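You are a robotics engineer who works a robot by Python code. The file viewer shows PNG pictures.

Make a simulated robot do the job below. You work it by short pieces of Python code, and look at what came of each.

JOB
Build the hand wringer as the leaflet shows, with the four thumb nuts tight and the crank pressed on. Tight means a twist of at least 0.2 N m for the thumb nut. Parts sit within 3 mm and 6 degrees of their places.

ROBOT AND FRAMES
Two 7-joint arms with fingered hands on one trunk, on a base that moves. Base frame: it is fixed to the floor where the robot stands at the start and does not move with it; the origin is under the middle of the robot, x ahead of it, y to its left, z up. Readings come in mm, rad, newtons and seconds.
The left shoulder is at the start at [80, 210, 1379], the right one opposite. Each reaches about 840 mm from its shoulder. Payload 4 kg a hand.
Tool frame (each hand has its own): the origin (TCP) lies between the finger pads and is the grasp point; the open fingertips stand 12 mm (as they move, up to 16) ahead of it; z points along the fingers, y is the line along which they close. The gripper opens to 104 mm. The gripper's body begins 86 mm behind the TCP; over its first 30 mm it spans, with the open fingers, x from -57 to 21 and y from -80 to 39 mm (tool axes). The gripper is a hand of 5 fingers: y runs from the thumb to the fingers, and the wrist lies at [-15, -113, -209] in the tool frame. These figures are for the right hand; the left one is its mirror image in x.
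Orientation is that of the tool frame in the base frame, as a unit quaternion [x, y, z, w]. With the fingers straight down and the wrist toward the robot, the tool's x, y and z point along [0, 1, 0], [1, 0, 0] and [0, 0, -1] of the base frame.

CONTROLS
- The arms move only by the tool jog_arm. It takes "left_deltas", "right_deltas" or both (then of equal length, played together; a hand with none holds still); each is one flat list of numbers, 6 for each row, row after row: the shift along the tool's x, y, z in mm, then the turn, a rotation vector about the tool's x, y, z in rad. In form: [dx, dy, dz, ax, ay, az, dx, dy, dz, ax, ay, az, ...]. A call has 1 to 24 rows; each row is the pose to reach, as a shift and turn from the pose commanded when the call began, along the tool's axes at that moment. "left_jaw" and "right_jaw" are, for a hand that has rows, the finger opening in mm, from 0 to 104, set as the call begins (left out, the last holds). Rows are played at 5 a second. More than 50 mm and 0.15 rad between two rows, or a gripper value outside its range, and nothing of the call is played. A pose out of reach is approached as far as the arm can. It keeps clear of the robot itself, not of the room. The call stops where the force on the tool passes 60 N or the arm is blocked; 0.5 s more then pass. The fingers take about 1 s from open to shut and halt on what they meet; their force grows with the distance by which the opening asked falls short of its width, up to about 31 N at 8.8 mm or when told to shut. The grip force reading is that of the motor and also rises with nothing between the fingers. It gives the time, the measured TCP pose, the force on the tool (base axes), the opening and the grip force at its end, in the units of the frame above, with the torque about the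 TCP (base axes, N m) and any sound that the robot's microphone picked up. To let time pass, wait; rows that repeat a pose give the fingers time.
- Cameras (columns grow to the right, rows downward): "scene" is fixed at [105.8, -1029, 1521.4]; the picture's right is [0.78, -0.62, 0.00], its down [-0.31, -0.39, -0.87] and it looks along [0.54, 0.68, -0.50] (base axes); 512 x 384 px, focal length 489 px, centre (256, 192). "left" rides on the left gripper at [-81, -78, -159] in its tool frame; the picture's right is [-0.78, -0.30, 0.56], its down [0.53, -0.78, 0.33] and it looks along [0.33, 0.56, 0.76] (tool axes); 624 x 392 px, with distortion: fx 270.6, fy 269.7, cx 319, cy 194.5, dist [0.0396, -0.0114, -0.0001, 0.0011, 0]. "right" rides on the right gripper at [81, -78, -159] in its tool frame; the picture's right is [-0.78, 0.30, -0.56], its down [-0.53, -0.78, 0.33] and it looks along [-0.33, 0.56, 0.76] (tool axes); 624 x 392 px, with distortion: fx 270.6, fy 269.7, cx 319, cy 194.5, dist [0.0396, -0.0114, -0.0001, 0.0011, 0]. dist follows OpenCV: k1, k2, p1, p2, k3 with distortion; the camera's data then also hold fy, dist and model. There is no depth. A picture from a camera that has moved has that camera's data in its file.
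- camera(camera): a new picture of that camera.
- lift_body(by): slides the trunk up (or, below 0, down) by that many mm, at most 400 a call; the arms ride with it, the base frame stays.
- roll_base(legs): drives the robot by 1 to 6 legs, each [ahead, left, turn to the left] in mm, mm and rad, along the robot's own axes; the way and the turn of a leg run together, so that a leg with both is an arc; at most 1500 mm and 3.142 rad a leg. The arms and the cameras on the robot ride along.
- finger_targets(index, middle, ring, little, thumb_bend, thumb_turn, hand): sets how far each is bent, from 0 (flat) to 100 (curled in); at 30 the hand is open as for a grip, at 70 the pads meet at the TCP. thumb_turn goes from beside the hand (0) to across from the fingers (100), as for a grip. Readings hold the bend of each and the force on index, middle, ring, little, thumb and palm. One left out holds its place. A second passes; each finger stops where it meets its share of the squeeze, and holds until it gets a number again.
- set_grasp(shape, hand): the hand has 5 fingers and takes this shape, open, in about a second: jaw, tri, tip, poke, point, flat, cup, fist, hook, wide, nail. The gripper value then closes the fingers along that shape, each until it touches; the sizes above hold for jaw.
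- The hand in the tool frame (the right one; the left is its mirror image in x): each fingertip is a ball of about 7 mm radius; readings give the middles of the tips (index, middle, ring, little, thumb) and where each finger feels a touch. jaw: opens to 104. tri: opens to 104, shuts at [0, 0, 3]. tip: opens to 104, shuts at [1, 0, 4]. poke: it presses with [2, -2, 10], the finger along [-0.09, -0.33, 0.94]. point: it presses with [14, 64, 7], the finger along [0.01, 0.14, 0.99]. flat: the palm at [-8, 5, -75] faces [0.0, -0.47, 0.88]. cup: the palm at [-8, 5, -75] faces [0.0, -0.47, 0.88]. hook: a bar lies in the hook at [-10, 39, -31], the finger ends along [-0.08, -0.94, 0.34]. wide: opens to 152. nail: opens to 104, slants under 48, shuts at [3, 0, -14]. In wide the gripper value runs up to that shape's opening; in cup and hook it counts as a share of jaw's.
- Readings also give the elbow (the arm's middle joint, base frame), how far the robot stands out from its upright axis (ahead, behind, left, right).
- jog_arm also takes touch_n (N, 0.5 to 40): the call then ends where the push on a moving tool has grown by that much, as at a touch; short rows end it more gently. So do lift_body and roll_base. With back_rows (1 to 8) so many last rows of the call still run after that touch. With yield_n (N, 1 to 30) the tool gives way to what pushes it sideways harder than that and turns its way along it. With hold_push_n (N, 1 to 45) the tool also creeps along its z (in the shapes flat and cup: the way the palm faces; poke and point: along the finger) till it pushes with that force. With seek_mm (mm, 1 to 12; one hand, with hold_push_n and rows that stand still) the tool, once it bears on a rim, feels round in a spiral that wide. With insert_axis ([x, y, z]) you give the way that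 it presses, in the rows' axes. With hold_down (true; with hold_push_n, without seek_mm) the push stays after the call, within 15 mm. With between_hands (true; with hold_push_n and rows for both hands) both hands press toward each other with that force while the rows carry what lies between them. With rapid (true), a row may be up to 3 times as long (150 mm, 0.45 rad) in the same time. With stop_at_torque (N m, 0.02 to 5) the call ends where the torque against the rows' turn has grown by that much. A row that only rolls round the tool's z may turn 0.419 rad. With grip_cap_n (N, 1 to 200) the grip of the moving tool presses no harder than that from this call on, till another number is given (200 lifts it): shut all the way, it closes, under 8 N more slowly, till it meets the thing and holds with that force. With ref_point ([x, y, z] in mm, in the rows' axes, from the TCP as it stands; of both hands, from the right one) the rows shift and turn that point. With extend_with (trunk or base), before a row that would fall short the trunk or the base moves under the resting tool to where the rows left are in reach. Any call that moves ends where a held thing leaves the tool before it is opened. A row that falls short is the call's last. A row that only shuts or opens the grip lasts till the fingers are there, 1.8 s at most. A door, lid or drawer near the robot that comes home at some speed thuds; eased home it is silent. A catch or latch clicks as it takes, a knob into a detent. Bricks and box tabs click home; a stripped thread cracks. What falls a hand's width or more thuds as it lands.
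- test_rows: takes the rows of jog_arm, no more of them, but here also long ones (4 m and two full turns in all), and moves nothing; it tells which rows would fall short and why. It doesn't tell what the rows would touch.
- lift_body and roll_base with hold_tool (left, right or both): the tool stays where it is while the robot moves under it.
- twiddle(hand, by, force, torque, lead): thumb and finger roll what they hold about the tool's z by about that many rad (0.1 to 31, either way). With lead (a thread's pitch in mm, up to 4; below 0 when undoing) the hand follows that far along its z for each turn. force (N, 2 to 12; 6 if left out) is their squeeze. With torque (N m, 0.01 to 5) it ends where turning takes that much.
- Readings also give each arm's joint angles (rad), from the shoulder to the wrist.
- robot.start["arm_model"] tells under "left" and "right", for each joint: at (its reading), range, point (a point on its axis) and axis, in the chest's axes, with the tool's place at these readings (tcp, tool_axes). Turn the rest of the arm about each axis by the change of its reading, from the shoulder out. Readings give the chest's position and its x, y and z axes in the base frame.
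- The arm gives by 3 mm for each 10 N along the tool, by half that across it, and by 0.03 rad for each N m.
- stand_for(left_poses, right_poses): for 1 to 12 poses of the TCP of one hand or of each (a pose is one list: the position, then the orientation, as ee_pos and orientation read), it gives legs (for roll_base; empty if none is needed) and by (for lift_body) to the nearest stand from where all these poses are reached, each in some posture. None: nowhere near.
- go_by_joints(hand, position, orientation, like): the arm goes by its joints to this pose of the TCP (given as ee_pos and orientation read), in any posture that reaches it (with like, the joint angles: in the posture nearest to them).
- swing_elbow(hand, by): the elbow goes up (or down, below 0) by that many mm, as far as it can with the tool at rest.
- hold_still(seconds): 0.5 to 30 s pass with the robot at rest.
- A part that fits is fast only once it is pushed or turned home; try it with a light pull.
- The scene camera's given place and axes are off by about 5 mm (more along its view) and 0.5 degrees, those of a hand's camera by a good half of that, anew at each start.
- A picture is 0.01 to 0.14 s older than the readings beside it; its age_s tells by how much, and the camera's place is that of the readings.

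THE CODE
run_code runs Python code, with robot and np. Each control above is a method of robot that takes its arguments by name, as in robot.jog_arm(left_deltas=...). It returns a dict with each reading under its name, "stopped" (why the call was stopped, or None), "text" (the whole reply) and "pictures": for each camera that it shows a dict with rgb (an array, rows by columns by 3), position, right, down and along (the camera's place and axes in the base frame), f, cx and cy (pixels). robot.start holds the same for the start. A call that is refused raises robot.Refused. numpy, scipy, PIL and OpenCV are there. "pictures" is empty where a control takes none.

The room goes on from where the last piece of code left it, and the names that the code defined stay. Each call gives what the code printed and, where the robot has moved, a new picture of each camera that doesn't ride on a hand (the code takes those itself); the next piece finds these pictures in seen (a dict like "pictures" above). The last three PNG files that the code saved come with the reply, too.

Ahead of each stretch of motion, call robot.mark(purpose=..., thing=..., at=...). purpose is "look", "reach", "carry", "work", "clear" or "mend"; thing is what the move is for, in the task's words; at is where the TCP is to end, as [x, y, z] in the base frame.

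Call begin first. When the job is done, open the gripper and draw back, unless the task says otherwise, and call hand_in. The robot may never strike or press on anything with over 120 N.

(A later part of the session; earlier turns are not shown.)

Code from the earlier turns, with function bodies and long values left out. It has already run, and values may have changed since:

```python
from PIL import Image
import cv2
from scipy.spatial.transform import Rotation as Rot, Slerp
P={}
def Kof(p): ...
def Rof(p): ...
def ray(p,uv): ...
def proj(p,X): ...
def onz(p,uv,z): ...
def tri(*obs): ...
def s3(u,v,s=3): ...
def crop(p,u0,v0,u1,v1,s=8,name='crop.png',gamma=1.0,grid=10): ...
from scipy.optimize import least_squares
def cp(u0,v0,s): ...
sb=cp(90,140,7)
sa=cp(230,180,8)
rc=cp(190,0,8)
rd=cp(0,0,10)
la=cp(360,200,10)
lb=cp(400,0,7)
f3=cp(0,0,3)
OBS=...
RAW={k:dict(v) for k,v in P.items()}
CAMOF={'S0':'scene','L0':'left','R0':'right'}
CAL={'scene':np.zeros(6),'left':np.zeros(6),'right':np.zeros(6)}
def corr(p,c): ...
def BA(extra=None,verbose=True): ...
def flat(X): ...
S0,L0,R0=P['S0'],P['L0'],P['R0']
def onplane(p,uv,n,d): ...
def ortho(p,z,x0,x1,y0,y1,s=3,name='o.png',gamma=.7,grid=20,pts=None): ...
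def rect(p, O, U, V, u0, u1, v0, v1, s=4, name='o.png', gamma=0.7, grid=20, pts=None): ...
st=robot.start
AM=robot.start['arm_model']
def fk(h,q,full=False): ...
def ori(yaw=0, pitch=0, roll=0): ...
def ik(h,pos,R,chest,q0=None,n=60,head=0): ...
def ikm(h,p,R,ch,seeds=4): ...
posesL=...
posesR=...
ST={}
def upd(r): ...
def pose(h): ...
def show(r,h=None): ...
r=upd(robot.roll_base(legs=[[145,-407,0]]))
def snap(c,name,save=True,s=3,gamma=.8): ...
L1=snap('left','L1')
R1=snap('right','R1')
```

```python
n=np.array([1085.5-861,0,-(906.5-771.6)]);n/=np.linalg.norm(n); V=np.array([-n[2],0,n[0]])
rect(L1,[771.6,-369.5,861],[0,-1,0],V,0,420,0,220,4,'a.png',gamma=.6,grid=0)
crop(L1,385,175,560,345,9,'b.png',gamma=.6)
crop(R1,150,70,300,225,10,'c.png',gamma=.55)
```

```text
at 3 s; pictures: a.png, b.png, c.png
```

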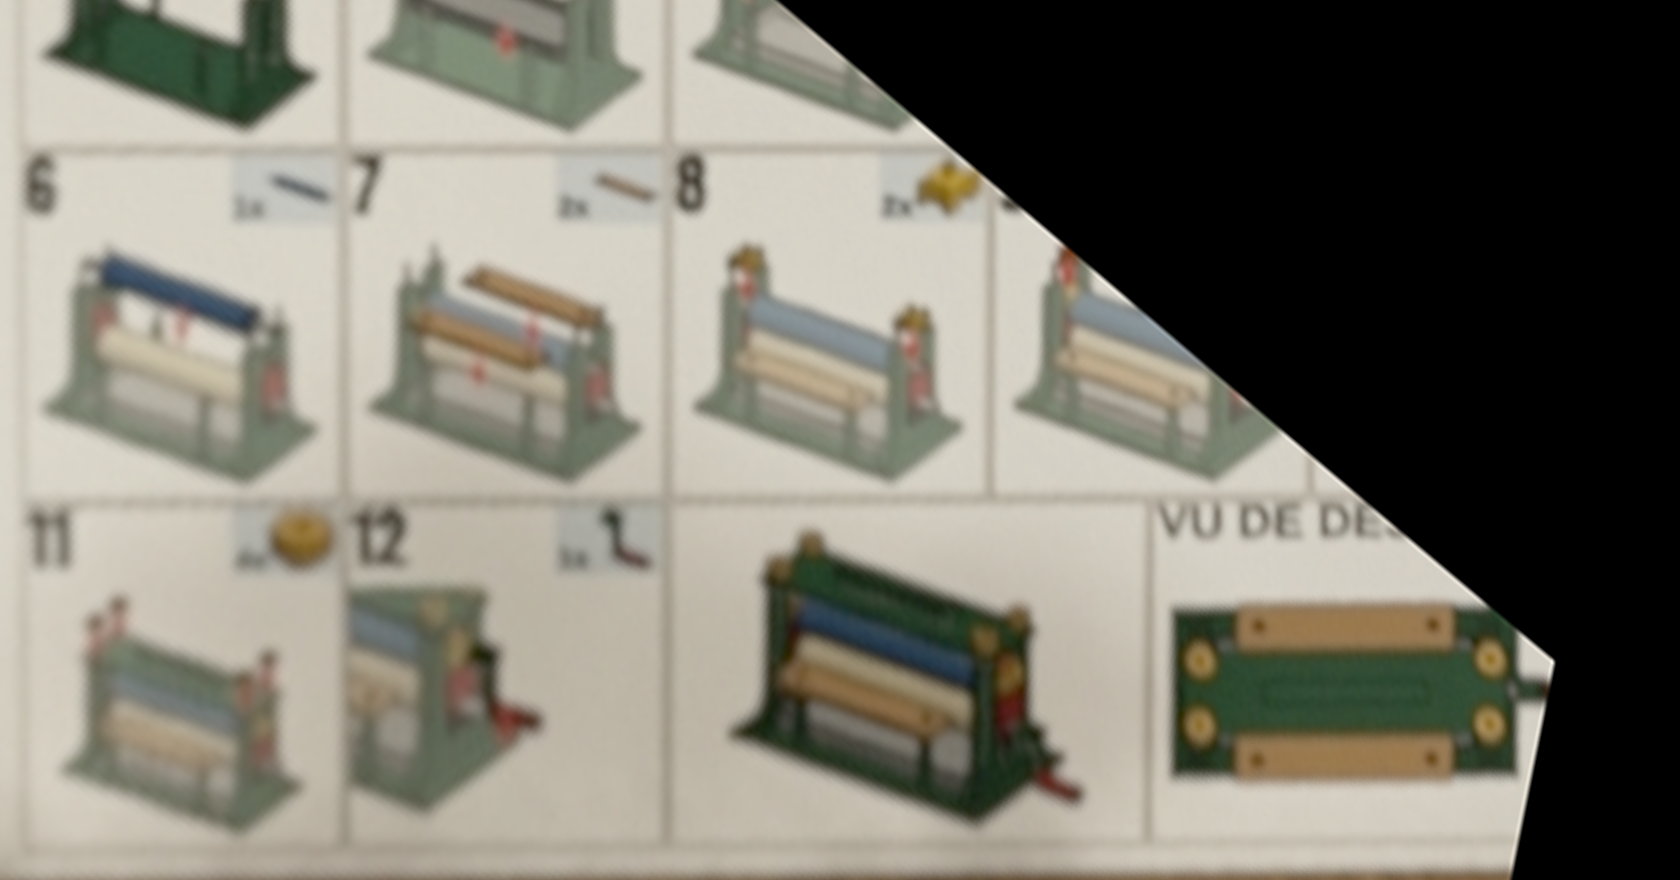

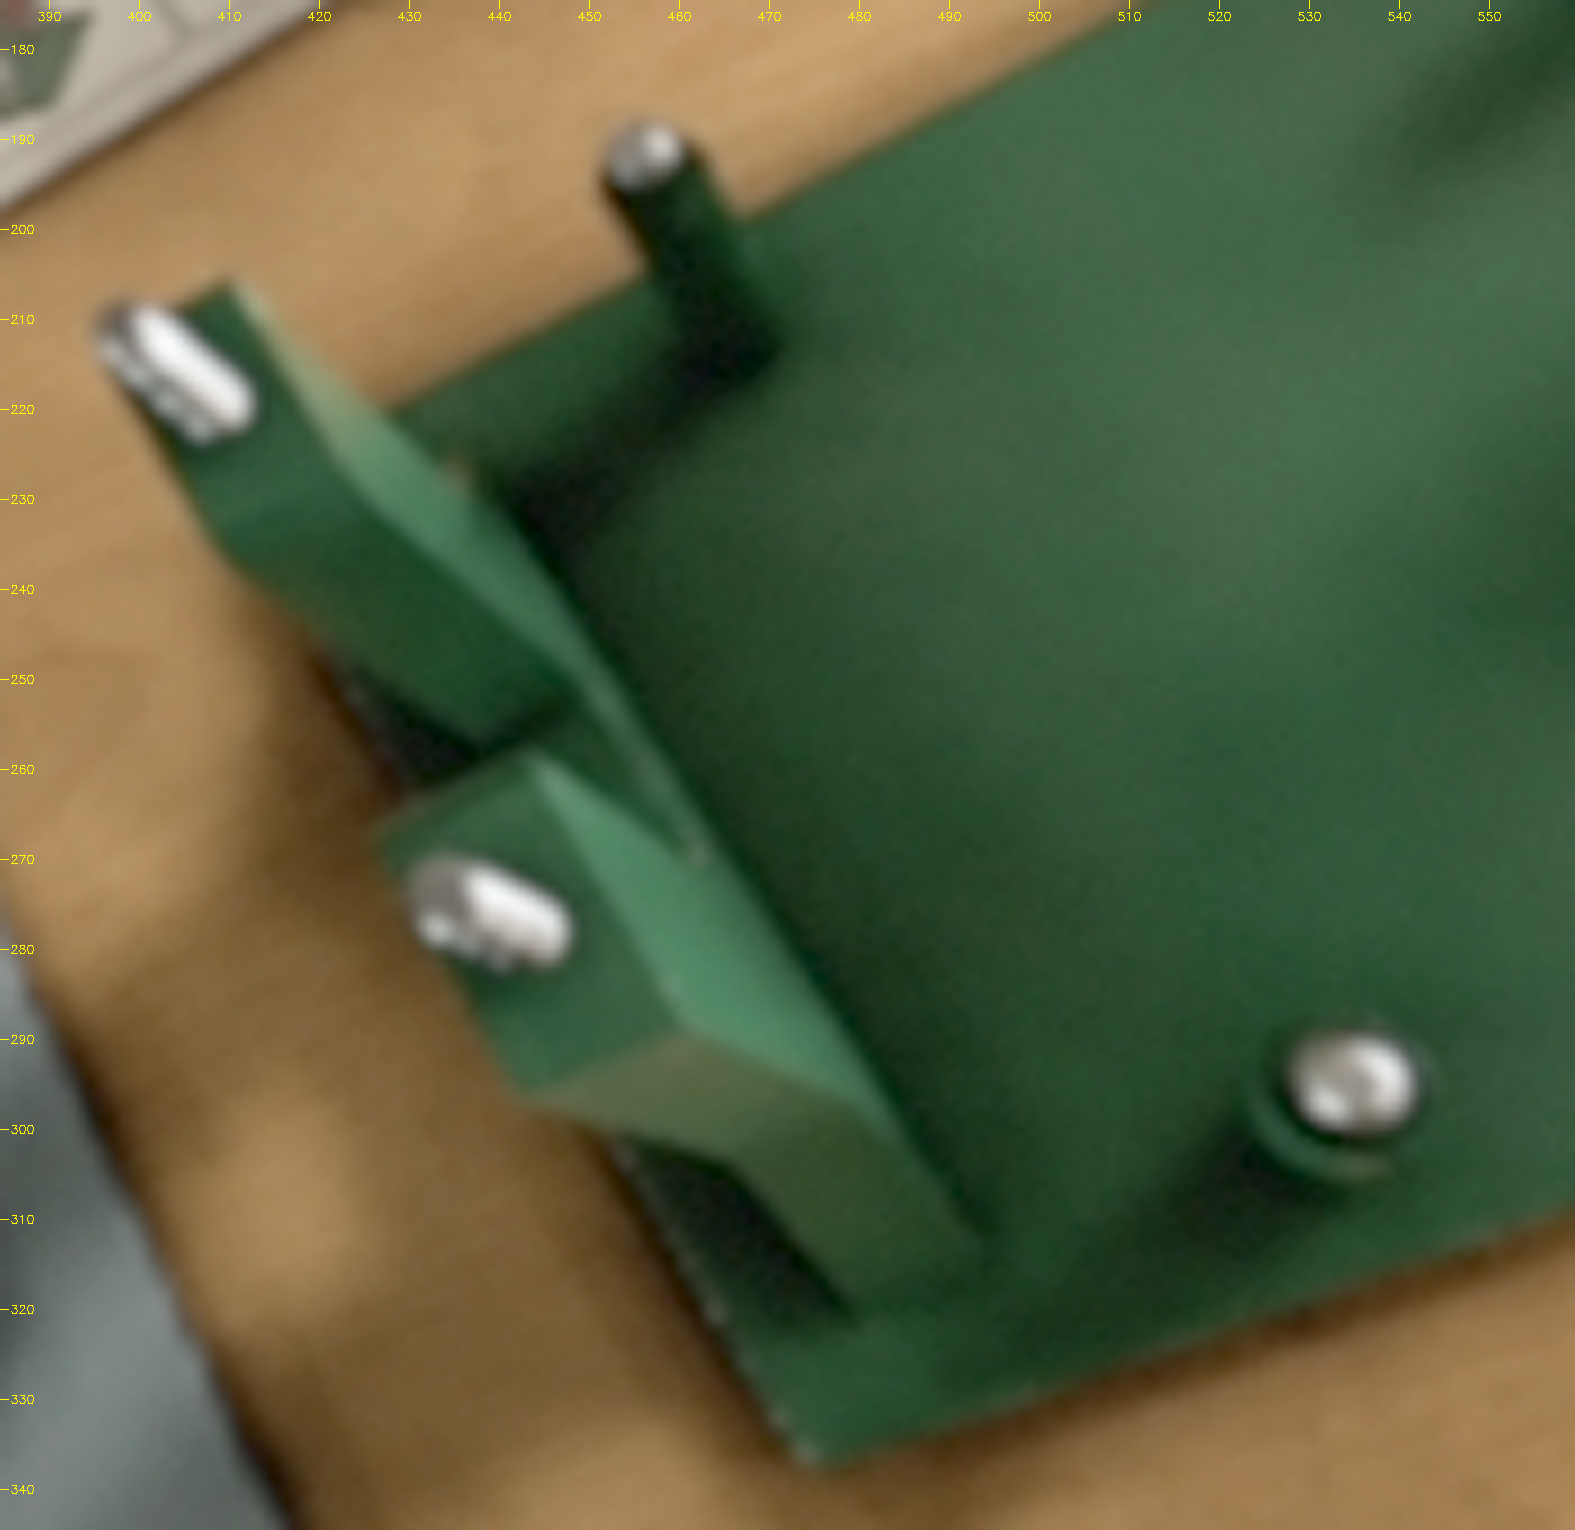

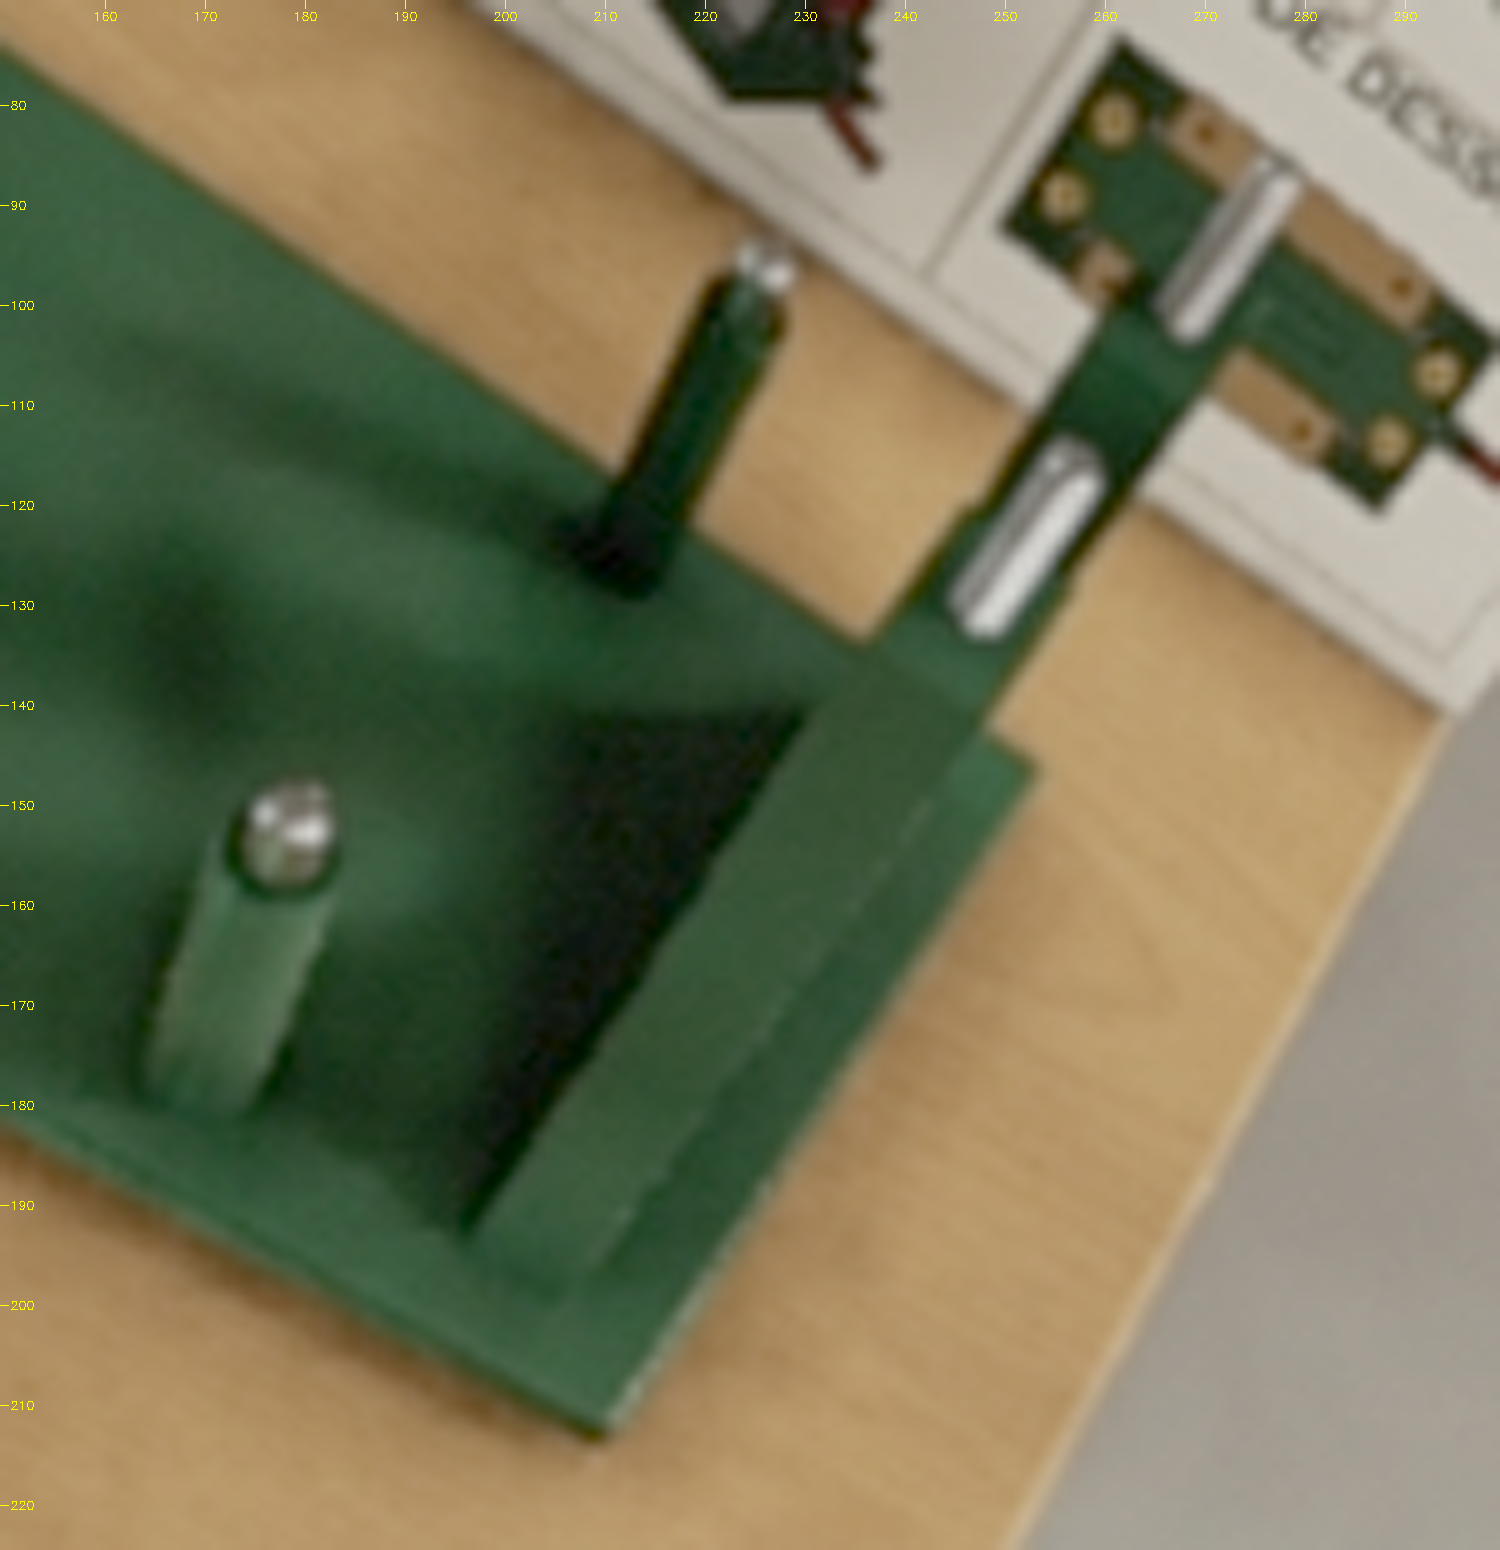

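```python
l1=cp(385,175,9); r1=cp(150,70,10); sl=cp(295,105,7)
def add(n,**k): OBS.setdefault(n,{}).update(k)
def blob(p,uv,r=3,sign=1,ch=None,it=3):
    a=p['rgb'].astype(float); g=a.mean(2) if ch is None else a@np.array(ch,float); uv=np.array(uv,float)
    for _ in range(it):
        pa=cv2.getRectSubPix(g.astype('f4'),(2*int(r+2)+1,)*2,tuple(map(float,uv)))*sign; n=int(r+2); yy,xx=np.mgrid[-n:n+1,-n:n+1]; d=np.hypot(xx,yy)
        bg=np.median(pa[(d>r)&(d<=r+1.5)]); w=np.clip(pa-bg-.15*(pa[d<=r].max()-bg),0,None)*(d<=r+.5)
        uv=uv+[(w*xx).sum()/w.sum(),(w*yy).sum()/w.sum()]
    return uv
add('sLNt',L1=l1(443,890),S0=sa(260,177)); add('sLNb',L1=l1(535,928),S0=sa(263,288))
add('sLFt',L1=l1(130,335),S0=sa(445,97)); add('sLFb',L1=l1(215,403),S0=sa(446,204))
add('sRNt',R1=r1(1075,462),S0=sa(1128,729)); add('sRNb',R1=r1(982,603),S0=sa(1113,857))
add('sRFt',R1=r1(1280,176),S0=sa(1315,611)); add('sRFb',R1=r1(1187,313),S0=sa(1303,737))
add('pstNL',L1=l1(1345,1080),S0=sa(297,687),R1=f3(105,187)); add('pstFL',L1=l1(645,150),S0=sa(665,498),R1=f3(354,49))
add('pstNR',R1=r1(293,812),S0=sa(775,1052)); add('pstFR',R1=r1(768,260),S0=sa(1155,820),L1=f3(1850,304))
add('baseNL',L1=l1(805,1462)); add('baseNR',R1=r1(613,1425),S0=sa(963,1610)); add('baseFR',R1=r1(1040,768),S0=sa(1412,1262))
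for n,a,b,c in[('lf1',(876,1226),(1113,120),(1620,170)),('lf2',(851,1282),(1064,195),(1632,204)),('lf3',(1123,1373),(1438,375),(1822,32)),('lf4',(1094,1431),(1389,441),(1832,70))]:
    add(n,S0=blob(S0,sl(*a),3,1,[1,0,0]),R1=blob(R1,r1(*b),3,1,[1,0,0]),L1=blob(L1,f3(*c),4.5,1,[1,0,0]))
add('nut3',L1=blob(L1,f3(1062,866),3,-1));add('nut2',L1=blob(L1,f3(987,1034),3,-1));add('nut4',L1=f3(1107,981))
for n in['tNR','tFR','tFL','matL','leafBL']: OBS.pop(n)
CAMOF.update(L1='left',R1='right'); PER={}
def projf(pos,R,K,d,X):
    Xc=(X-pos)@R.T; a=Xc[...,0]/Xc[...,2]; b=Xc[...,1]/Xc[...,2]; r2=a*a+b*b; k=1+d[0]*r2+d[1]*r2*r2
    return np.stack([K[0,0]*(a*k+2*d[2]*a*b+d[3]*(r2+2*a*a))+K[0,2],K[1,1]*(b*k+d[2]*(r2+2*b*b)+2*d[3]*a*b)+K[1,2]],-1)
def BA(extra=None,verbose=True):
    names=[n for n in OBS if len(OBS[n])>1]; cams=['scene','left','right']; pics=[i for i in CAMOF if CAMOF[i]!='scene']
    X0=np.array([tri(*[(corr(RAW[i],CAL[CAMOF[i]]),uv) for i,uv in OBS[n].items()])[0] for n in names])
    idx={i:[k for k,n in enumerate(names) if i in OBS[n]] for i in CAMOF}; UV={i:np.array([OBS[names[k]][i] for k in idx[i]]).reshape(-1,2) for i in CAMOF}
    np_=18+6*len(pics)
    def res(x,rep=False):
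        c={k:x[6*i:6*i+6] for i,k in enumerate(cams)}; pe={k:x[18+6*i:24+6*i] for i,k in enumerate(pics)}; X=x[np_:].reshape(-1,3); r=[]
        for i in CAMOF:
            q=corr(RAW[i],c[CAMOF[i]]+pe.get(i,0)); e=projf(q['position'],Rof(q),*Kof(q),X[idx[i]])-UV[i]; r+=list(e.ravel()/.35)
            if rep: print(i,'rms',np.sqrt((e**2).mean()).round(2),[(names[k],a.round(1).tolist()) for k,a in zip(idx[i],e) if np.abs(a).max()>.7],np.round(pe.get(i,0),4))
        r+=list(c['scene']/[5,5,10,.009,.009,.009])
        for k in('left','right'): r+=list(c[k]/[3,3,4,.005,.005,.005])
        for k in pics: r+=list(pe[k]/[.6,.6,.6,.0015,.0015,.0015])
        if extra: r+=list(extra(dict(zip(names,X))))
        return np.array(r)
    s=least_squares(res,np.r_[np.concatenate([CAL[k] for k in cams]),np.zeros(6*len(pics)),X0.ravel()],loss='soft_l1',f_scale=2,x_scale='jac')
    for i,k in enumerate(cams): CAL[k]=s.x[6*i:6*i+6]
    for i,k in enumerate(pics): PER[k]=s.x[18+6*i:24+6*i]
    W=dict(zip(names,s.x[np_:].reshape(-1,3)))
    if verbose:
        res(s.x,True); print({k:v.round(4).tolist() for k,v in CAL.items()}); print({k:v.round(1).tolist() for k,v in W.items()})
        C=np.linalg.inv(s.jac.T@s.jac); print('sd cal',np.sqrt(np.diag(C))[6:18].round(4))
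    for i in RAW:
        c=CAMOF.get(i,P[i].get('cam'))
        if c: P[i]=corr(RAW[i],CAL[c]+PER.get(i,0)); P[i]['cam']=c
    globals().update({i:P[i] for i in RAW})
    return W
def flat(X):
    r=[]
    for g in(['nut1','nut2','nut3','nut4'],['b1L','b1R'],['b2L','b2R'],['pNR','pFR','pNL','pFL'],['sLNt','sLFt','sRNt','sRFt'],['sLNb','sLFb','sRNb','sRFb'],['pstNL','pstFL','pstNR','pstFR'],['baseNL','baseNR','baseFR']):
        z=np.array([X[n][2] for n in g]); r+=list((z-z.mean())/0.4)
    for s in['sLN','sLF','sRN','sRF']: r+=list((X[s+'t']-X[s+'b'])[:2]/.3)
    return r
W=BA(flat)
```

```text
S0 rms 0.27 [('baseNL', [-0.5, -1.0])] 0
L0 rms 0.08 [] [ 0.0303 -0.0469 -0.0007  0.0002  0.0001 -0.0007]
R0 rms 0.13 [] [ 1.035e-01 -5.000e-04 -3.720e-01 -5.000e-04 -2.000e-04  2.000e-04]
L1 rms 0.2 [] [-0.0258  0.1364 -0.051  -0.0002 -0.0003  0.0004]
R1 rms 0.23 [] [-4.830e-02 -4.660e-02  4.476e-01  3.000e-04  5.000e-04 -4.000e-04]
{'scene': [0.0558, -0.2658, 4.6787, 0.0062, -0.0131, -0.0059], 'left': [0.1118, 2.3865, -2.4003, 0.0005, -0.0016, -0.0026], 'right': [1.4087, -1.1986, 3.0467, -0.0016, 0.0032, -0.0025]}
{'nut1': [660.0, -239.7, 881.9], 'nut2': [605.2, -239.3, 881.8], 'nut3': [659.6, -309.4, 881.9], 'nut4': [605.1, -309.1, 881.8], 'b1L': [539.3, -65.3, 882.4], 'b1R': [547.8, -214.8, 882.3], 'b2L': [488.6, -100.7, 875.7], 'b2R': [487.9, -250.3, 875.6], 'pNR': [711.0, -222.1, 877.2], 'pFR': [767.9, -222.6, 877.2], 'pNL': [713.7, 28.6, 877.2], 'pFL': [769.4, 27.0, 877.2], 'matR': [461.6, -352.7, 861.4], 'or2': [534.8, -24.8, 887.8], 'swI': [648.5, 57.6, 1159.3], 'swO': [647.6, 54.1, 1136.3], 'baseNL': [552.9, -424.2, 868.6], 'sLNt': [597.4, -449.3, 1056.0], 'sLNb': [597.1, -449.7, 1026.8], 'sLFt': [652.2, -449.8, 1055.7], 'sLFb': [652.7, -449.8, 1027.3], 'sRNt': [595.5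, -698.9, 1055.8], 'sRNb': [595.5, -699.0, 1026.9], 'sRFt': [650.9, -699.8, 1055.7], 'sRFb': [651.1, -700.0, 1027.1], 'pstNL': [567.3, -498.1, 955.4], 'pstFL': [682.6, -500.2, 955.3], 'pstNR': [565.9, -648.0, 955.5], 'pstFR': [682.3, -649.9, 955.4], 'baseNR': [551.6, -721.1, 869.0], 'baseFR': [697.9, -722.4, 868.9], 'lf1': [800.4, -671.4, 909.2], 'lf2': [792.0, -671.4, 894.9], 'lf3': [801.2, -744.6, 909.0], 'lf4': [793.2, -744.7, 894.3]}
sd cal [2.2811e+00 2.2809e+00 2.7980e+00 2.7000e-03 3.3000e-03 2.1000e-03
 2.2912e+00 2.2370e+00 2.6633e+00 3.0000e-03 2.8000e-03 2.6000e-03]
at 3 s; pictures: none, as the robot has not moved
```

```python
a=rect(L1,[0,0,1027],[0,-1,0],[1,0,0],425,480,570,680,9,None,gamma=.55,grid=10)
b=rect(R1,[0,0,1027],[0,-1,0],[1,0,0],675,730,570,680,9,None,gamma=.55,grid=10)
Image.fromarray(np.hstack([a,b])).save('a.png')
ims=[rect(p,[0,0,886],[0,-1,0],[1,0,0],-70,210,565,715,4.5,None,gamma=.6,grid=10) for p in(L0,L1)]
Image.fromarray(np.vstack(ims)).save('b.png')
ims=[rect(p,[0,0,886],[0,-1,0],[1,0,0],-70,210,565,715,4.5,None,gamma=.6,grid=10) for p in(R0,S0)]
Image.fromarray(np.vstack(ims)).save('c.png')
```

```text
at 3 s; pictures: a.png, b.png, c.png
```

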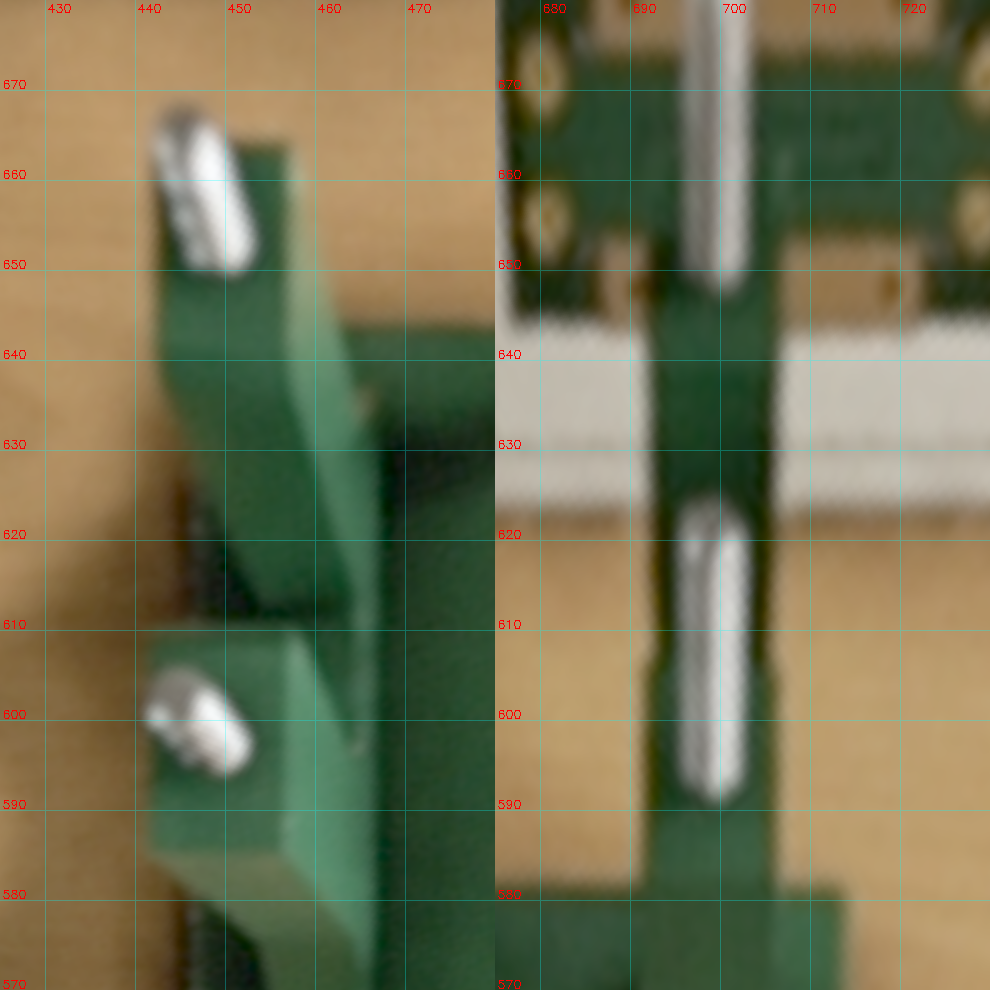

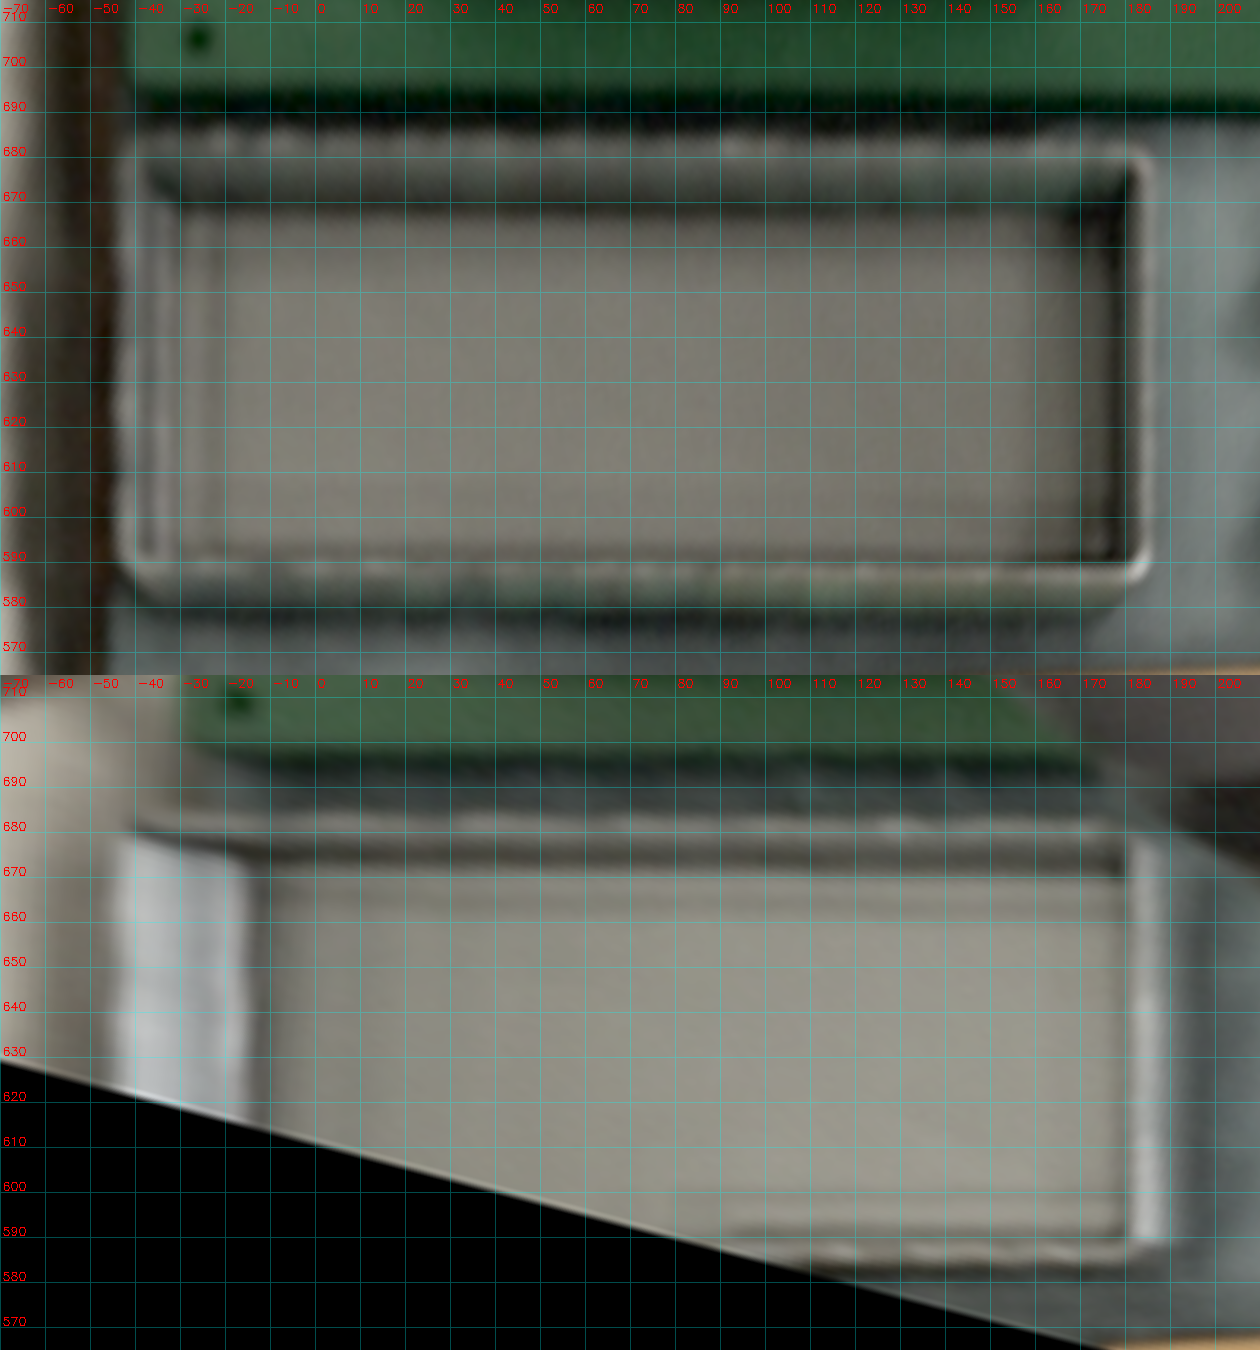

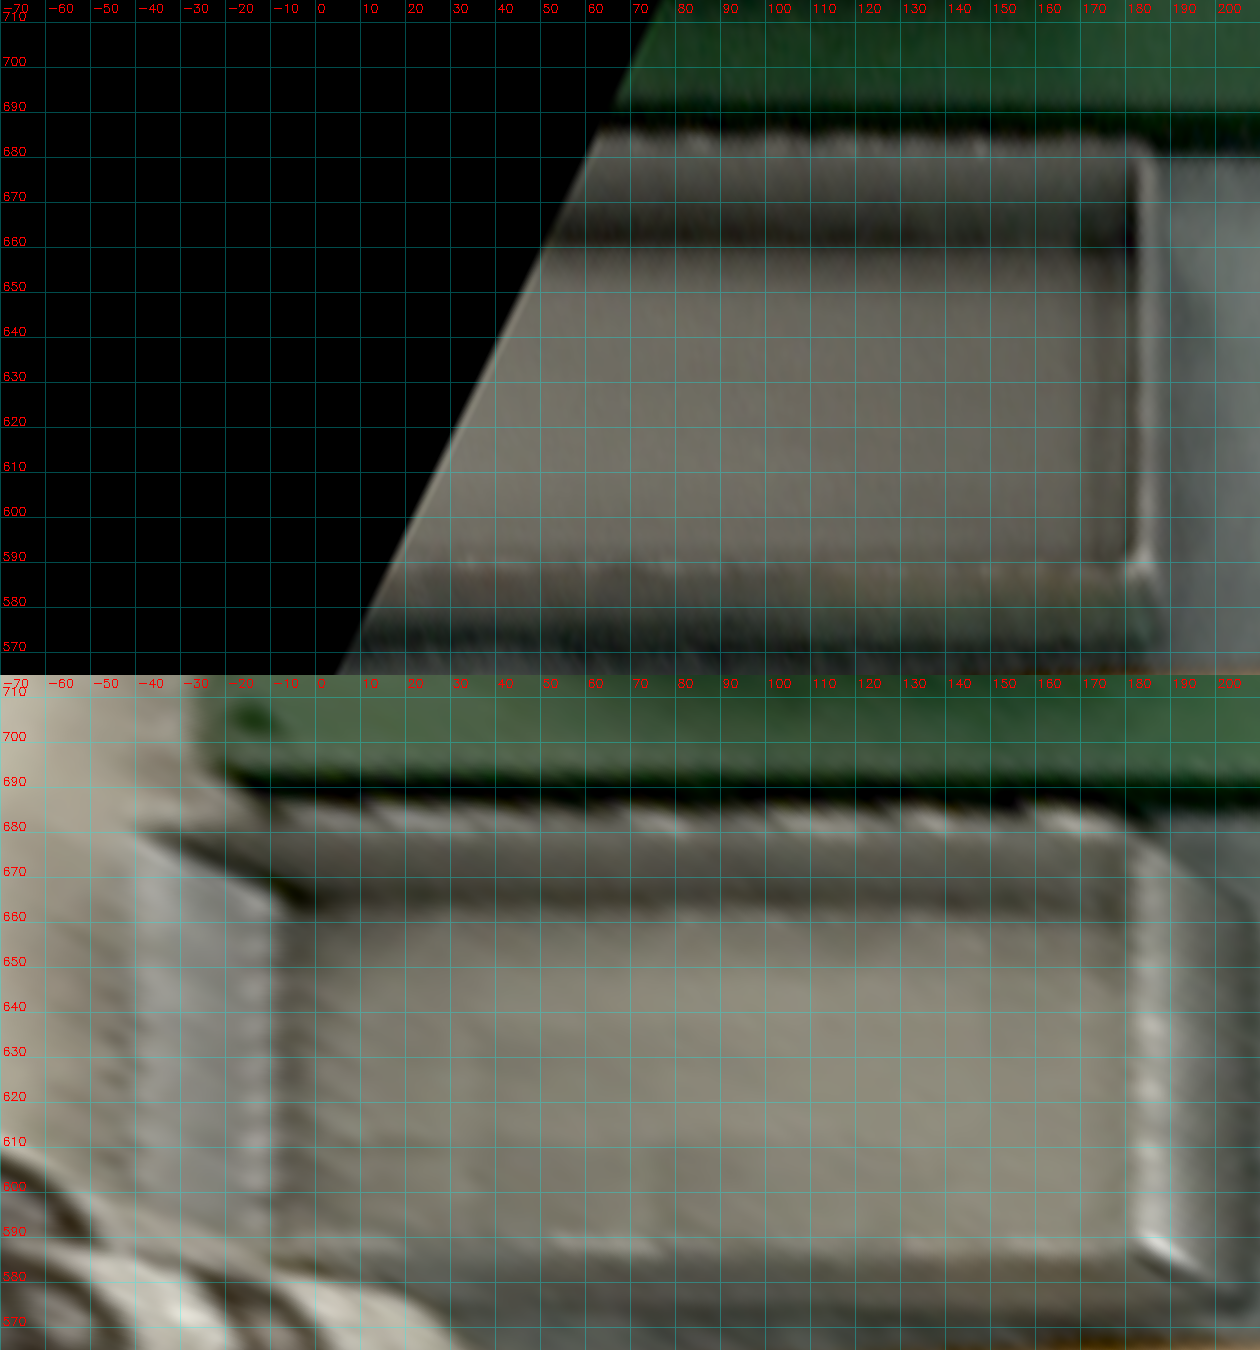

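```python
CAMT={'left':(np.array([-81,-78,-159.]),None),'right':(np.array([81,-78,-159.]),None)}
for h,nm in(('left','L1'),('right','R1')):
    s=RAW[nm]['state']; T=np.array(s[h+'_ee_pos']);R=Rot.from_quat(s[h+'_orientation']).as_matrix()
    print(h,R.T@(RAW[nm]['position']-T),(Rof(RAW[nm])@R).round(4))
    CAMT[h]=(R.T@(RAW[nm]['position']-T),Rof(RAW[nm])@R)
def vcam(h,T,R):
    p=dict(RAW['L1' if h=='left' else 'R1']); p['position']=np.array(T)+R@CAMT[h][0]; p['right'],p['down'],p['along']=CAMT[h][1]@R.T
    return corr(p,CAL[h])
FC=np.array([624.05,-574.5,0]); FY=-0.37; FR=Rot.from_euler('z',FY,degrees=True).as_matrix()
def fr(x,y,z): return FC+FR@np.array([x,y,z],float)
fp=[fr(0,125,1056),fr(0,125,915),fr(0,-125,1056),fr(0,-125,915),fr(-73,-149,869),fr(-73,149,869)]
for T,o in [([560,-880,1000],(20,30,0)),([560,-870,1010],(30,25,0)),([560,-860,1030],(35,30,0)),([550,-860,1040],(30,35,0)),([550,-860,1040],(40,35,10))]:
    c=vcam('right',T,ori(*o)); print(T,o,c['position'].round(),proj(c,fp).round().tolist(),ikm('right',T,ori(*o),np.array([148,-406,1258]))[1:])
def densify(wps,blend=40):
    # wps: list of (pos,R[,blend]); returns dense positions, rotations with rounded corners
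    Ps=[np.array(w[0],float) for w in wps]; Rs=[Rot.from_matrix(w[1]) for w in wps]
    def seg(i,t): return Ps[i]+(Ps[i+1]-Ps[i])*t, Rs[i]*Rot.from_rotvec((Rs[i].inv()*Rs[i+1]).as_rotvec()*t)
    def mix(a,b,t): return a[0]+(b[0]-a[0])*t, a[1]*Rot.from_rotvec((a[1].inv()*b[1]).as_rotvec()*t)
    n=len(wps)-1; Ln=[max(np.linalg.norm(Ps[i+1]-Ps[i]),300*(Rs[i].inv()*Rs[i+1]).magnitude(),1e-6) for i in range(n)]
    cut=[0]+[min(wps[i][2] if len(wps[i])>2 else blend,Ln[i-1]*(.5 if i>1 else .9),Ln[i]*(.5 if i<n-1 else .9)) for i in range(1,n)]+[0]
    out=[]
    for i in range(n):
        for t in np.linspace(cut[i]/Ln[i],1-cut[i+1]/Ln[i],25): out.append(seg(i,t))
        if i<n-1 and cut[i+1]>0:
            a=seg(i,1-cut[i+1]/Ln[i]); b=(Ps[i+1],Rs[i+1]); c=seg(i+1,cut[i+1]/Ln[i+1])
            for t in np.linspace(0,1,15)[1:-1]: out.append(mix(mix(a,b,t),mix(b,c,t),t))
    return out,mix
def plan(start,wps,step=42,blend=40,n=None,ease=(2,3)):
    D,mix=densify([start]+list(wps),blend)
    ds=[max(np.linalg.norm(b[0]-a[0])/step,(a[1].inv()*b[1]).magnitude()/min(.14,max(step/250,.04))) for a,b in zip(D,D[1:])]
    s=np.r_[0,np.cumsum(ds)]; tot=s[-1]
    def prof(n): 
        v=np.array([min(1,(i+1)/(ease[0]+1),(n-i)/(ease[1]+1)) for i in range(n)]); return v
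    if n is None:
        n=1
        while prof(n).sum()<tot and not(n>=2 and n*0.3>tot): n+=1
    v=prof(n); sv=np.cumsum(v)/v.sum()*tot; res=[]
    for x in sv:
        k=min(np.searchsorted(s,x-1e-9),len(s)-1); k=max(k,1); t=np.clip((x-s[k-1])/max(s[k]-s[k-1],1e-9),0,1); p,r=mix(D[k-1],D[k],t); res.append((p,r.as_matrix()))
    return res
def rows(start,path):
    p0,R0_=start; return [float(x) for p,R in path for x in np.r_[R0_.T@(p-p0),Rot.from_matrix(R0_.T@R).as_rotvec()]]
LOG=[]
def go(h,wps,step=42,blend=40,jaw=None,test=False,hold=0,ease=(2,3),quiet=False,start=None,**kw):
    s=start or pose(h); path=plan(s,wps,step,blend,ease=ease); path+= [path[-1]]*hold
    if test:
        pp=path if len(path)<=24 else [path[int(round(i))] for i in np.linspace(0,len(path)-1,24)]
        r=robot.test_rows(**{h+'_deltas':rows(s,pp)}); print(len(path),'rows;',r['text'][:600]); return path
    while path:
        k=len(path) if len(path)<=24 else (len(path)+1)//2 if len(path)<=48 else 24
        a={h+'_deltas':rows(s,path[:k])}; a.update(kw)
        if jaw is not None: a[h+'_jaw']=jaw
        r=upd(robot.jog_arm(**a)); LOG.append(r['text']); s=path[k-1]; path=path[k:]
        if r['stopped']: break
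    if not quiet:
        show(r,h); T,R=pose(h); print('  err',(T-np.array(wps[-1][0])).round(1),np.degrees(Rot.from_matrix(R@wps[-1][1].T).as_rotvec()).round(2))
    return r
```

```text
Traceback (most recent call last):
  File "code16", line 4, in <module>
    s=RAW[nm]['state']; T=np.array(s[h+'_ee_pos']);R=Rot.from_quat(s[h+'_orientation']).as_matrix()
                                   ~^^^^^^^^^^^^^
KeyError: 'left_ee_pos'
at 3 s; pictures: none, as the robot has not moved
```

```python
print(RAW['L1']['state'])
CAMT={}
for h,nm in(('left','L1'),('right','R1')):
    T,R=pose(h)
    print(h,R.T@(RAW[nm]['position']-T),(Rof(RAW[nm])@R).round(4))
    CAMT[h]=(R.T@(RAW[nm]['position']-T),Rof(RAW[nm])@R)
for h,nm in(('left','L0'),('right','R0')):
    T,R=np.array(st[h+'_ee_pos']),Rot.from_quat(st[h+'_orientation']).as_matrix()
    print(h,R.T@(RAW[nm]['position']-T),(Rof(RAW[nm])@R).round(4))
def vcam(h,T,R):
    p=dict(RAW['L1' if h=='left' else 'R1']); p['position']=np.array(T)+R@CAMT[h][0]; p['right'],p['down'],p['along']=CAMT[h][1]@R.T
    return corr(p,CAL[h])
FC=np.array([624.05,-574.5,0]); FY=-0.37; FR=Rot.from_euler('z',FY,degrees=True).as_matrix()
def fr(x,y,z): return FC+FR@np.array([x,y,z],float)
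fp=[fr(0,125,1056),fr(0,125,915),fr(0,-125,1056),fr(0,-125,915),fr(-73,-149,869),fr(-73,149,869)]
for T,o in [([560,-880,1000],(20,30,0)),([560,-870,1010],(30,25,0)),([560,-860,1030],(35,30,0)),([550,-860,1040],(30,35,0)),([550,-860,1040],(40,35,10))]:
    c=vcam('right',T,ori(*o)); print(T,o,c['position'].round(),proj(c,fp).round().tolist(),ikm('right',T,ori(*o),np.array([148,-406,1258]))[1:])
def densify(wps,blend=40):
    Ps=[np.array(w[0],float) for w in wps]; Rs=[Rot.from_matrix(w[1]) for w in wps]
    def seg(i,t): return Ps[i]+(Ps[i+1]-Ps[i])*t, Rs[i]*Rot.from_rotvec((Rs[i].inv()*Rs[i+1]).as_rotvec()*t)
    def mix(a,b,t): return a[0]+(b[0]-a[0])*t, a[1]*Rot.from_rotvec((a[1].inv()*b[1]).as_rotvec()*t)
    n=len(wps)-1; Ln=[max(np.linalg.norm(Ps[i+1]-Ps[i]),300*(Rs[i].inv()*Rs[i+1]).magnitude(),1e-6) for i in range(n)]
    cut=[0]+[min(wps[i][2] if len(wps[i])>2 else blend,Ln[i-1]*(.5 if i>1 else .9),Ln[i]*(.5 if i<n-1 else .9)) for i in range(1,n)]+[0]
    out=[]
    for i in range(n):
        for t in np.linspace(cut[i]/Ln[i],1-cut[i+1]/Ln[i],25): out.append(seg(i,t))
        if i<n-1 and cut[i+1]>0:
            a=seg(i,1-cut[i+1]/Ln[i]); b=(Ps[i+1],Rs[i+1]); c=seg(i+1,cut[i+1]/Ln[i+1])
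            for t in np.linspace(0,1,15)[1:-1]: out.append(mix(mix(a,b,t),mix(b,c,t),t))
    return out,mix
def plan(start,wps,step=42,blend=40,n=None,ease=(2,3)):
    D,mix=densify([start]+list(wps),blend)
    ds=[max(np.linalg.norm(b[0]-a[0])/step,(a[1].inv()*b[1]).magnitude()/min(.14,max(step/250,.04))) for a,b in zip(D,D[1:])]
    s=np.r_[0,np.cumsum(ds)]; tot=s[-1]
    def prof(n): return np.array([min(1,(i+1)/(ease[0]+1),(n-i)/(ease[1]+1)) for i in range(n)])
    if n is None:
        n=1
        while prof(n).sum()<tot: n+=1
    v=prof(n); sv=np.cumsum(v)/v.sum()*tot; res=[]
    for x in sv:
        k=min(np.searchsorted(s,x-1e-9),len(s)-1); k=max(k,1); t=np.clip((x-s[k-1])/max(s[k]-s[k-1],1e-9),0,1); p,r=mix(D[k-1],D[k],t); res.append((p,r.as_matrix()))
    return res
def rows(start,path):
    p0,R0_=start[:2]; return [float(x) for p,R in path for x in np.r_[R0_.T@(p-p0),Rot.from_matrix(R0_.T@R).as_rotvec()]]
LOG=[]
def go(h,wps,step=42,blend=40,jaw=None,test=False,hold=0,ease=(2,3),quiet=False,start=None,**kw):
    s=start or pose(h); path=plan(s,wps,step,blend,ease=ease); path+= [path[-1]]*hold
    if test:
        pp=path if len(path)<=24 else [path[int(round(i))] for i in np.linspace(0,len(path)-1,24)]
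        r=robot.test_rows(**{h+'_deltas':rows(pose(h),pp)}); print(len(path),'rows;',r['text'][:600]); return path
    while path:
        k=len(path) if len(path)<=24 else (len(path)+1)//2 if len(path)<=48 else 24
        a={h+'_deltas':rows(s,path[:k])}; a.update(kw)
        if jaw is not None: a[h+'_jaw']=jaw
        r=upd(robot.jog_arm(**a)); LOG.append(r['text']); s=path[k-1]; path=path[k:]
        if r['stopped']: break
    if not quiet:
        show(r,h); T,R=pose(h); print('  err',(T-np.array(wps[-1][0])).round(1),np.degrees(Rot.from_matrix(R@wps[-1][1].T).as_rotvec()).round(2))
    return r
```

```text
{'stopped': None, 'taken': ''}
left [ -80.98949695  -77.69183923 -159.10933191] [[-0.7772 -0.294   0.5564]
 [ 0.5331 -0.7775  0.3337]
 [ 0.3345  0.556   0.761 ]]
right [  82.05439948  -79.21978218 -160.47719974] [[-0.777   0.296  -0.5556]
 [-0.535  -0.7756  0.3349]
 [-0.3319  0.5574  0.761 ]]
left [ -81.7760919   -77.7239081  -158.30604822] [[-0.7774 -0.2953  0.5553]
 [ 0.5337 -0.777   0.3338]
 [ 0.3329  0.5559  0.7617]]
right [  81.72544226  -77.32544226 -159.27535298] [[-0.7755  0.2956 -0.5579]
 [-0.535  -0.7768  0.332 ]
 [-0.3353  0.556   0.7606]]
[560, -880, 1000] (20, 30, 0) [ 396. -854. 1100.] [[-7.0, -179.0], [-40.0, -19.0], [215.0, 24.0], [148.0, 151.0], [74.0, 223.0], [-168.0, -9.0]] (np.float64(3.01501562001337e-13), np.float64(0.3621038739785689), array([ 257.06024153, -726.67614797,  981.25435169]))
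[560, -870, 1010] (30, 25, 0) [ 402. -868. 1122.] [[98.0, -120.0], [68.0, 11.0], [253.0, 49.0], [190.0, 157.0], [120.0, 215.0], [-34.0, 11.0]] (np.float64(4.1848384146089806e-13), np.float64(0.31504765732129525), array([ 243.70419754, -771.09048264, 1002.36446078]))
[560, -860, 1030] (35, 30, 0) [ 394. -878. 1130.] [[130.0, -44.0], [94.0, 59.0], [256.0, 92.0], [193.0, 188.0], [122.0, 243.0], [3.0, 59.0]] (np.float64(1.745282866672387e-13), np.float64(0.29787159458011647), array([ 239.42902206, -782.05210229, 1009.11553935]))
[550, -860, 1040] (30, 35, 0) [ 377. -867. 1127.] [[94.0, -32.0], [54.0, 72.0], [238.0, 105.0], [175.0, 203.0], [104.0, 265.0], [-51.0, 74.0]] (np.float64(1.6749693972998113e-13), np.float64(0.28180247280204984), array([ 244.59891929, -754.8989085 ,  993.21340745]))
[550, -860, 1040] (40, 35, 10) [ 391. -910. 1140.] [[145.0, 40.0], [124.0, 127.0], [254.0, 127.0], [212.0, 223.0], [153.0, 280.0], [53.0, 140.0]] (np.float64(2.188673664032532e-13), np.float64(0.2552166932796309), array([ 230.86781458, -807.95559506, 1028.25544294]))
at 3 s; pictures: none, as the robot has not moved
```

```python
def go2(wl,wr,step=42,blend=40,test=False,**kw):
    sl_,sr_=pose('left'),pose('right'); n=max(len(plan(sl_,wl,step,blend)),len(plan(sr_,wr,step,blend)))
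    pl,pr=plan(sl_,wl,step,blend,n=n),plan(sr_,wr,step,blend,n=n)
    if test: print(n,robot.test_rows(left_deltas=rows(sl_,pl),right_deltas=rows(sr_,pr))['text']); return
    while pl:
        k=len(pl) if len(pl)<=24 else (len(pl)+1)//2
        r=upd(robot.jog_arm(left_deltas=rows(sl_,pl[:k]),right_deltas=rows(sr_,pr[:k]),**kw)); LOG.append(r['text'])
        sl_,sr_=pl[k-1],pr[k-1]; pl,pr=pl[k:],pr[k:]
        if r['stopped']: break
    show(r); return r
TRAY=np.array([634.7,-70.7,886]); Rt=ori(-0.4)
wl=[([634.7,-74.5,1075],Rt)]; wr=[([560,-855,1170],ori(45,35,10))]
go2(wl,wr,test=True)
robot.mark(purpose='reach',thing='drip tray',at=[635,-74,883])
r=go2(wl,wr)
L2=snap('left','L2',False)
if not r['stopped']:
    r=upd(robot.lift_body(by=-120)); show(r)
L3=snap('left','L3');R2=snap('right','R2')
```

```text
11 every row is in reach
left fingertips at the last pose, as now bent (base frame): [[692.0, -79.0, 1073.0], [693.0, -62.0, 1072.0], [694.0, -45.0, 1076.0], [691.0, -30.0, 1095.0], [575.0, -72.0, 1074.0]]
right fingertips at the last pose, as now bent (base frame): [[593.0, -818.0, 1203.0], [606.0, -829.0, 1199.0], [617.0, -842.0, 1200.0], [620.0, -864.0, 1211.0], [522.0, -882.0, 1136.0]]
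t 6.7 stopped: None
  left pos [633.6, -72.6, 1076.0] F [-1.2, -0.1, -0.4] T [0.0, -0.01, 0.02] w 103.6 gf 0.1 ff [0.0, 0.0, 0.1, 0.1, 0.1, 0.0] elbow [334.2, -202.1, 1096.4]
  right pos [560.3, -852.7, 1171.7] F [-0.6, 0.9, -0.2] T [-0.02, 0.01, 0.02] w 103.5 gf 0.1 ff [0.0, 0.0, 0.0, 0.0, 0.1, 0.0] elbow [305.5, -784.7, 1147.3]
t 8.7 stopped: None
  left pos [633.9, -71.1, 957.0] F [-0.4, 0.3, 0.5] T [0.01, 0.0, -0.01] w 103.6 gf 0.1 ff [0.1, 0.0, 0.0, 0.1, 0.1, 0.0] elbow [337.8, -207.0, 978.3]
  right pos [559.8, -853.4, 1052.9] F [0.8, -0.2, -0.2] T [0.02, 0.03, 0.02] w 103.5 gf 0.0 ff [0.1, 0.1, 0.1, 0.0, 0.0, 0.1] elbow [304.8, -787.8, 1025.5]
at 9 s; pictures: scene, left.png, right.png
```

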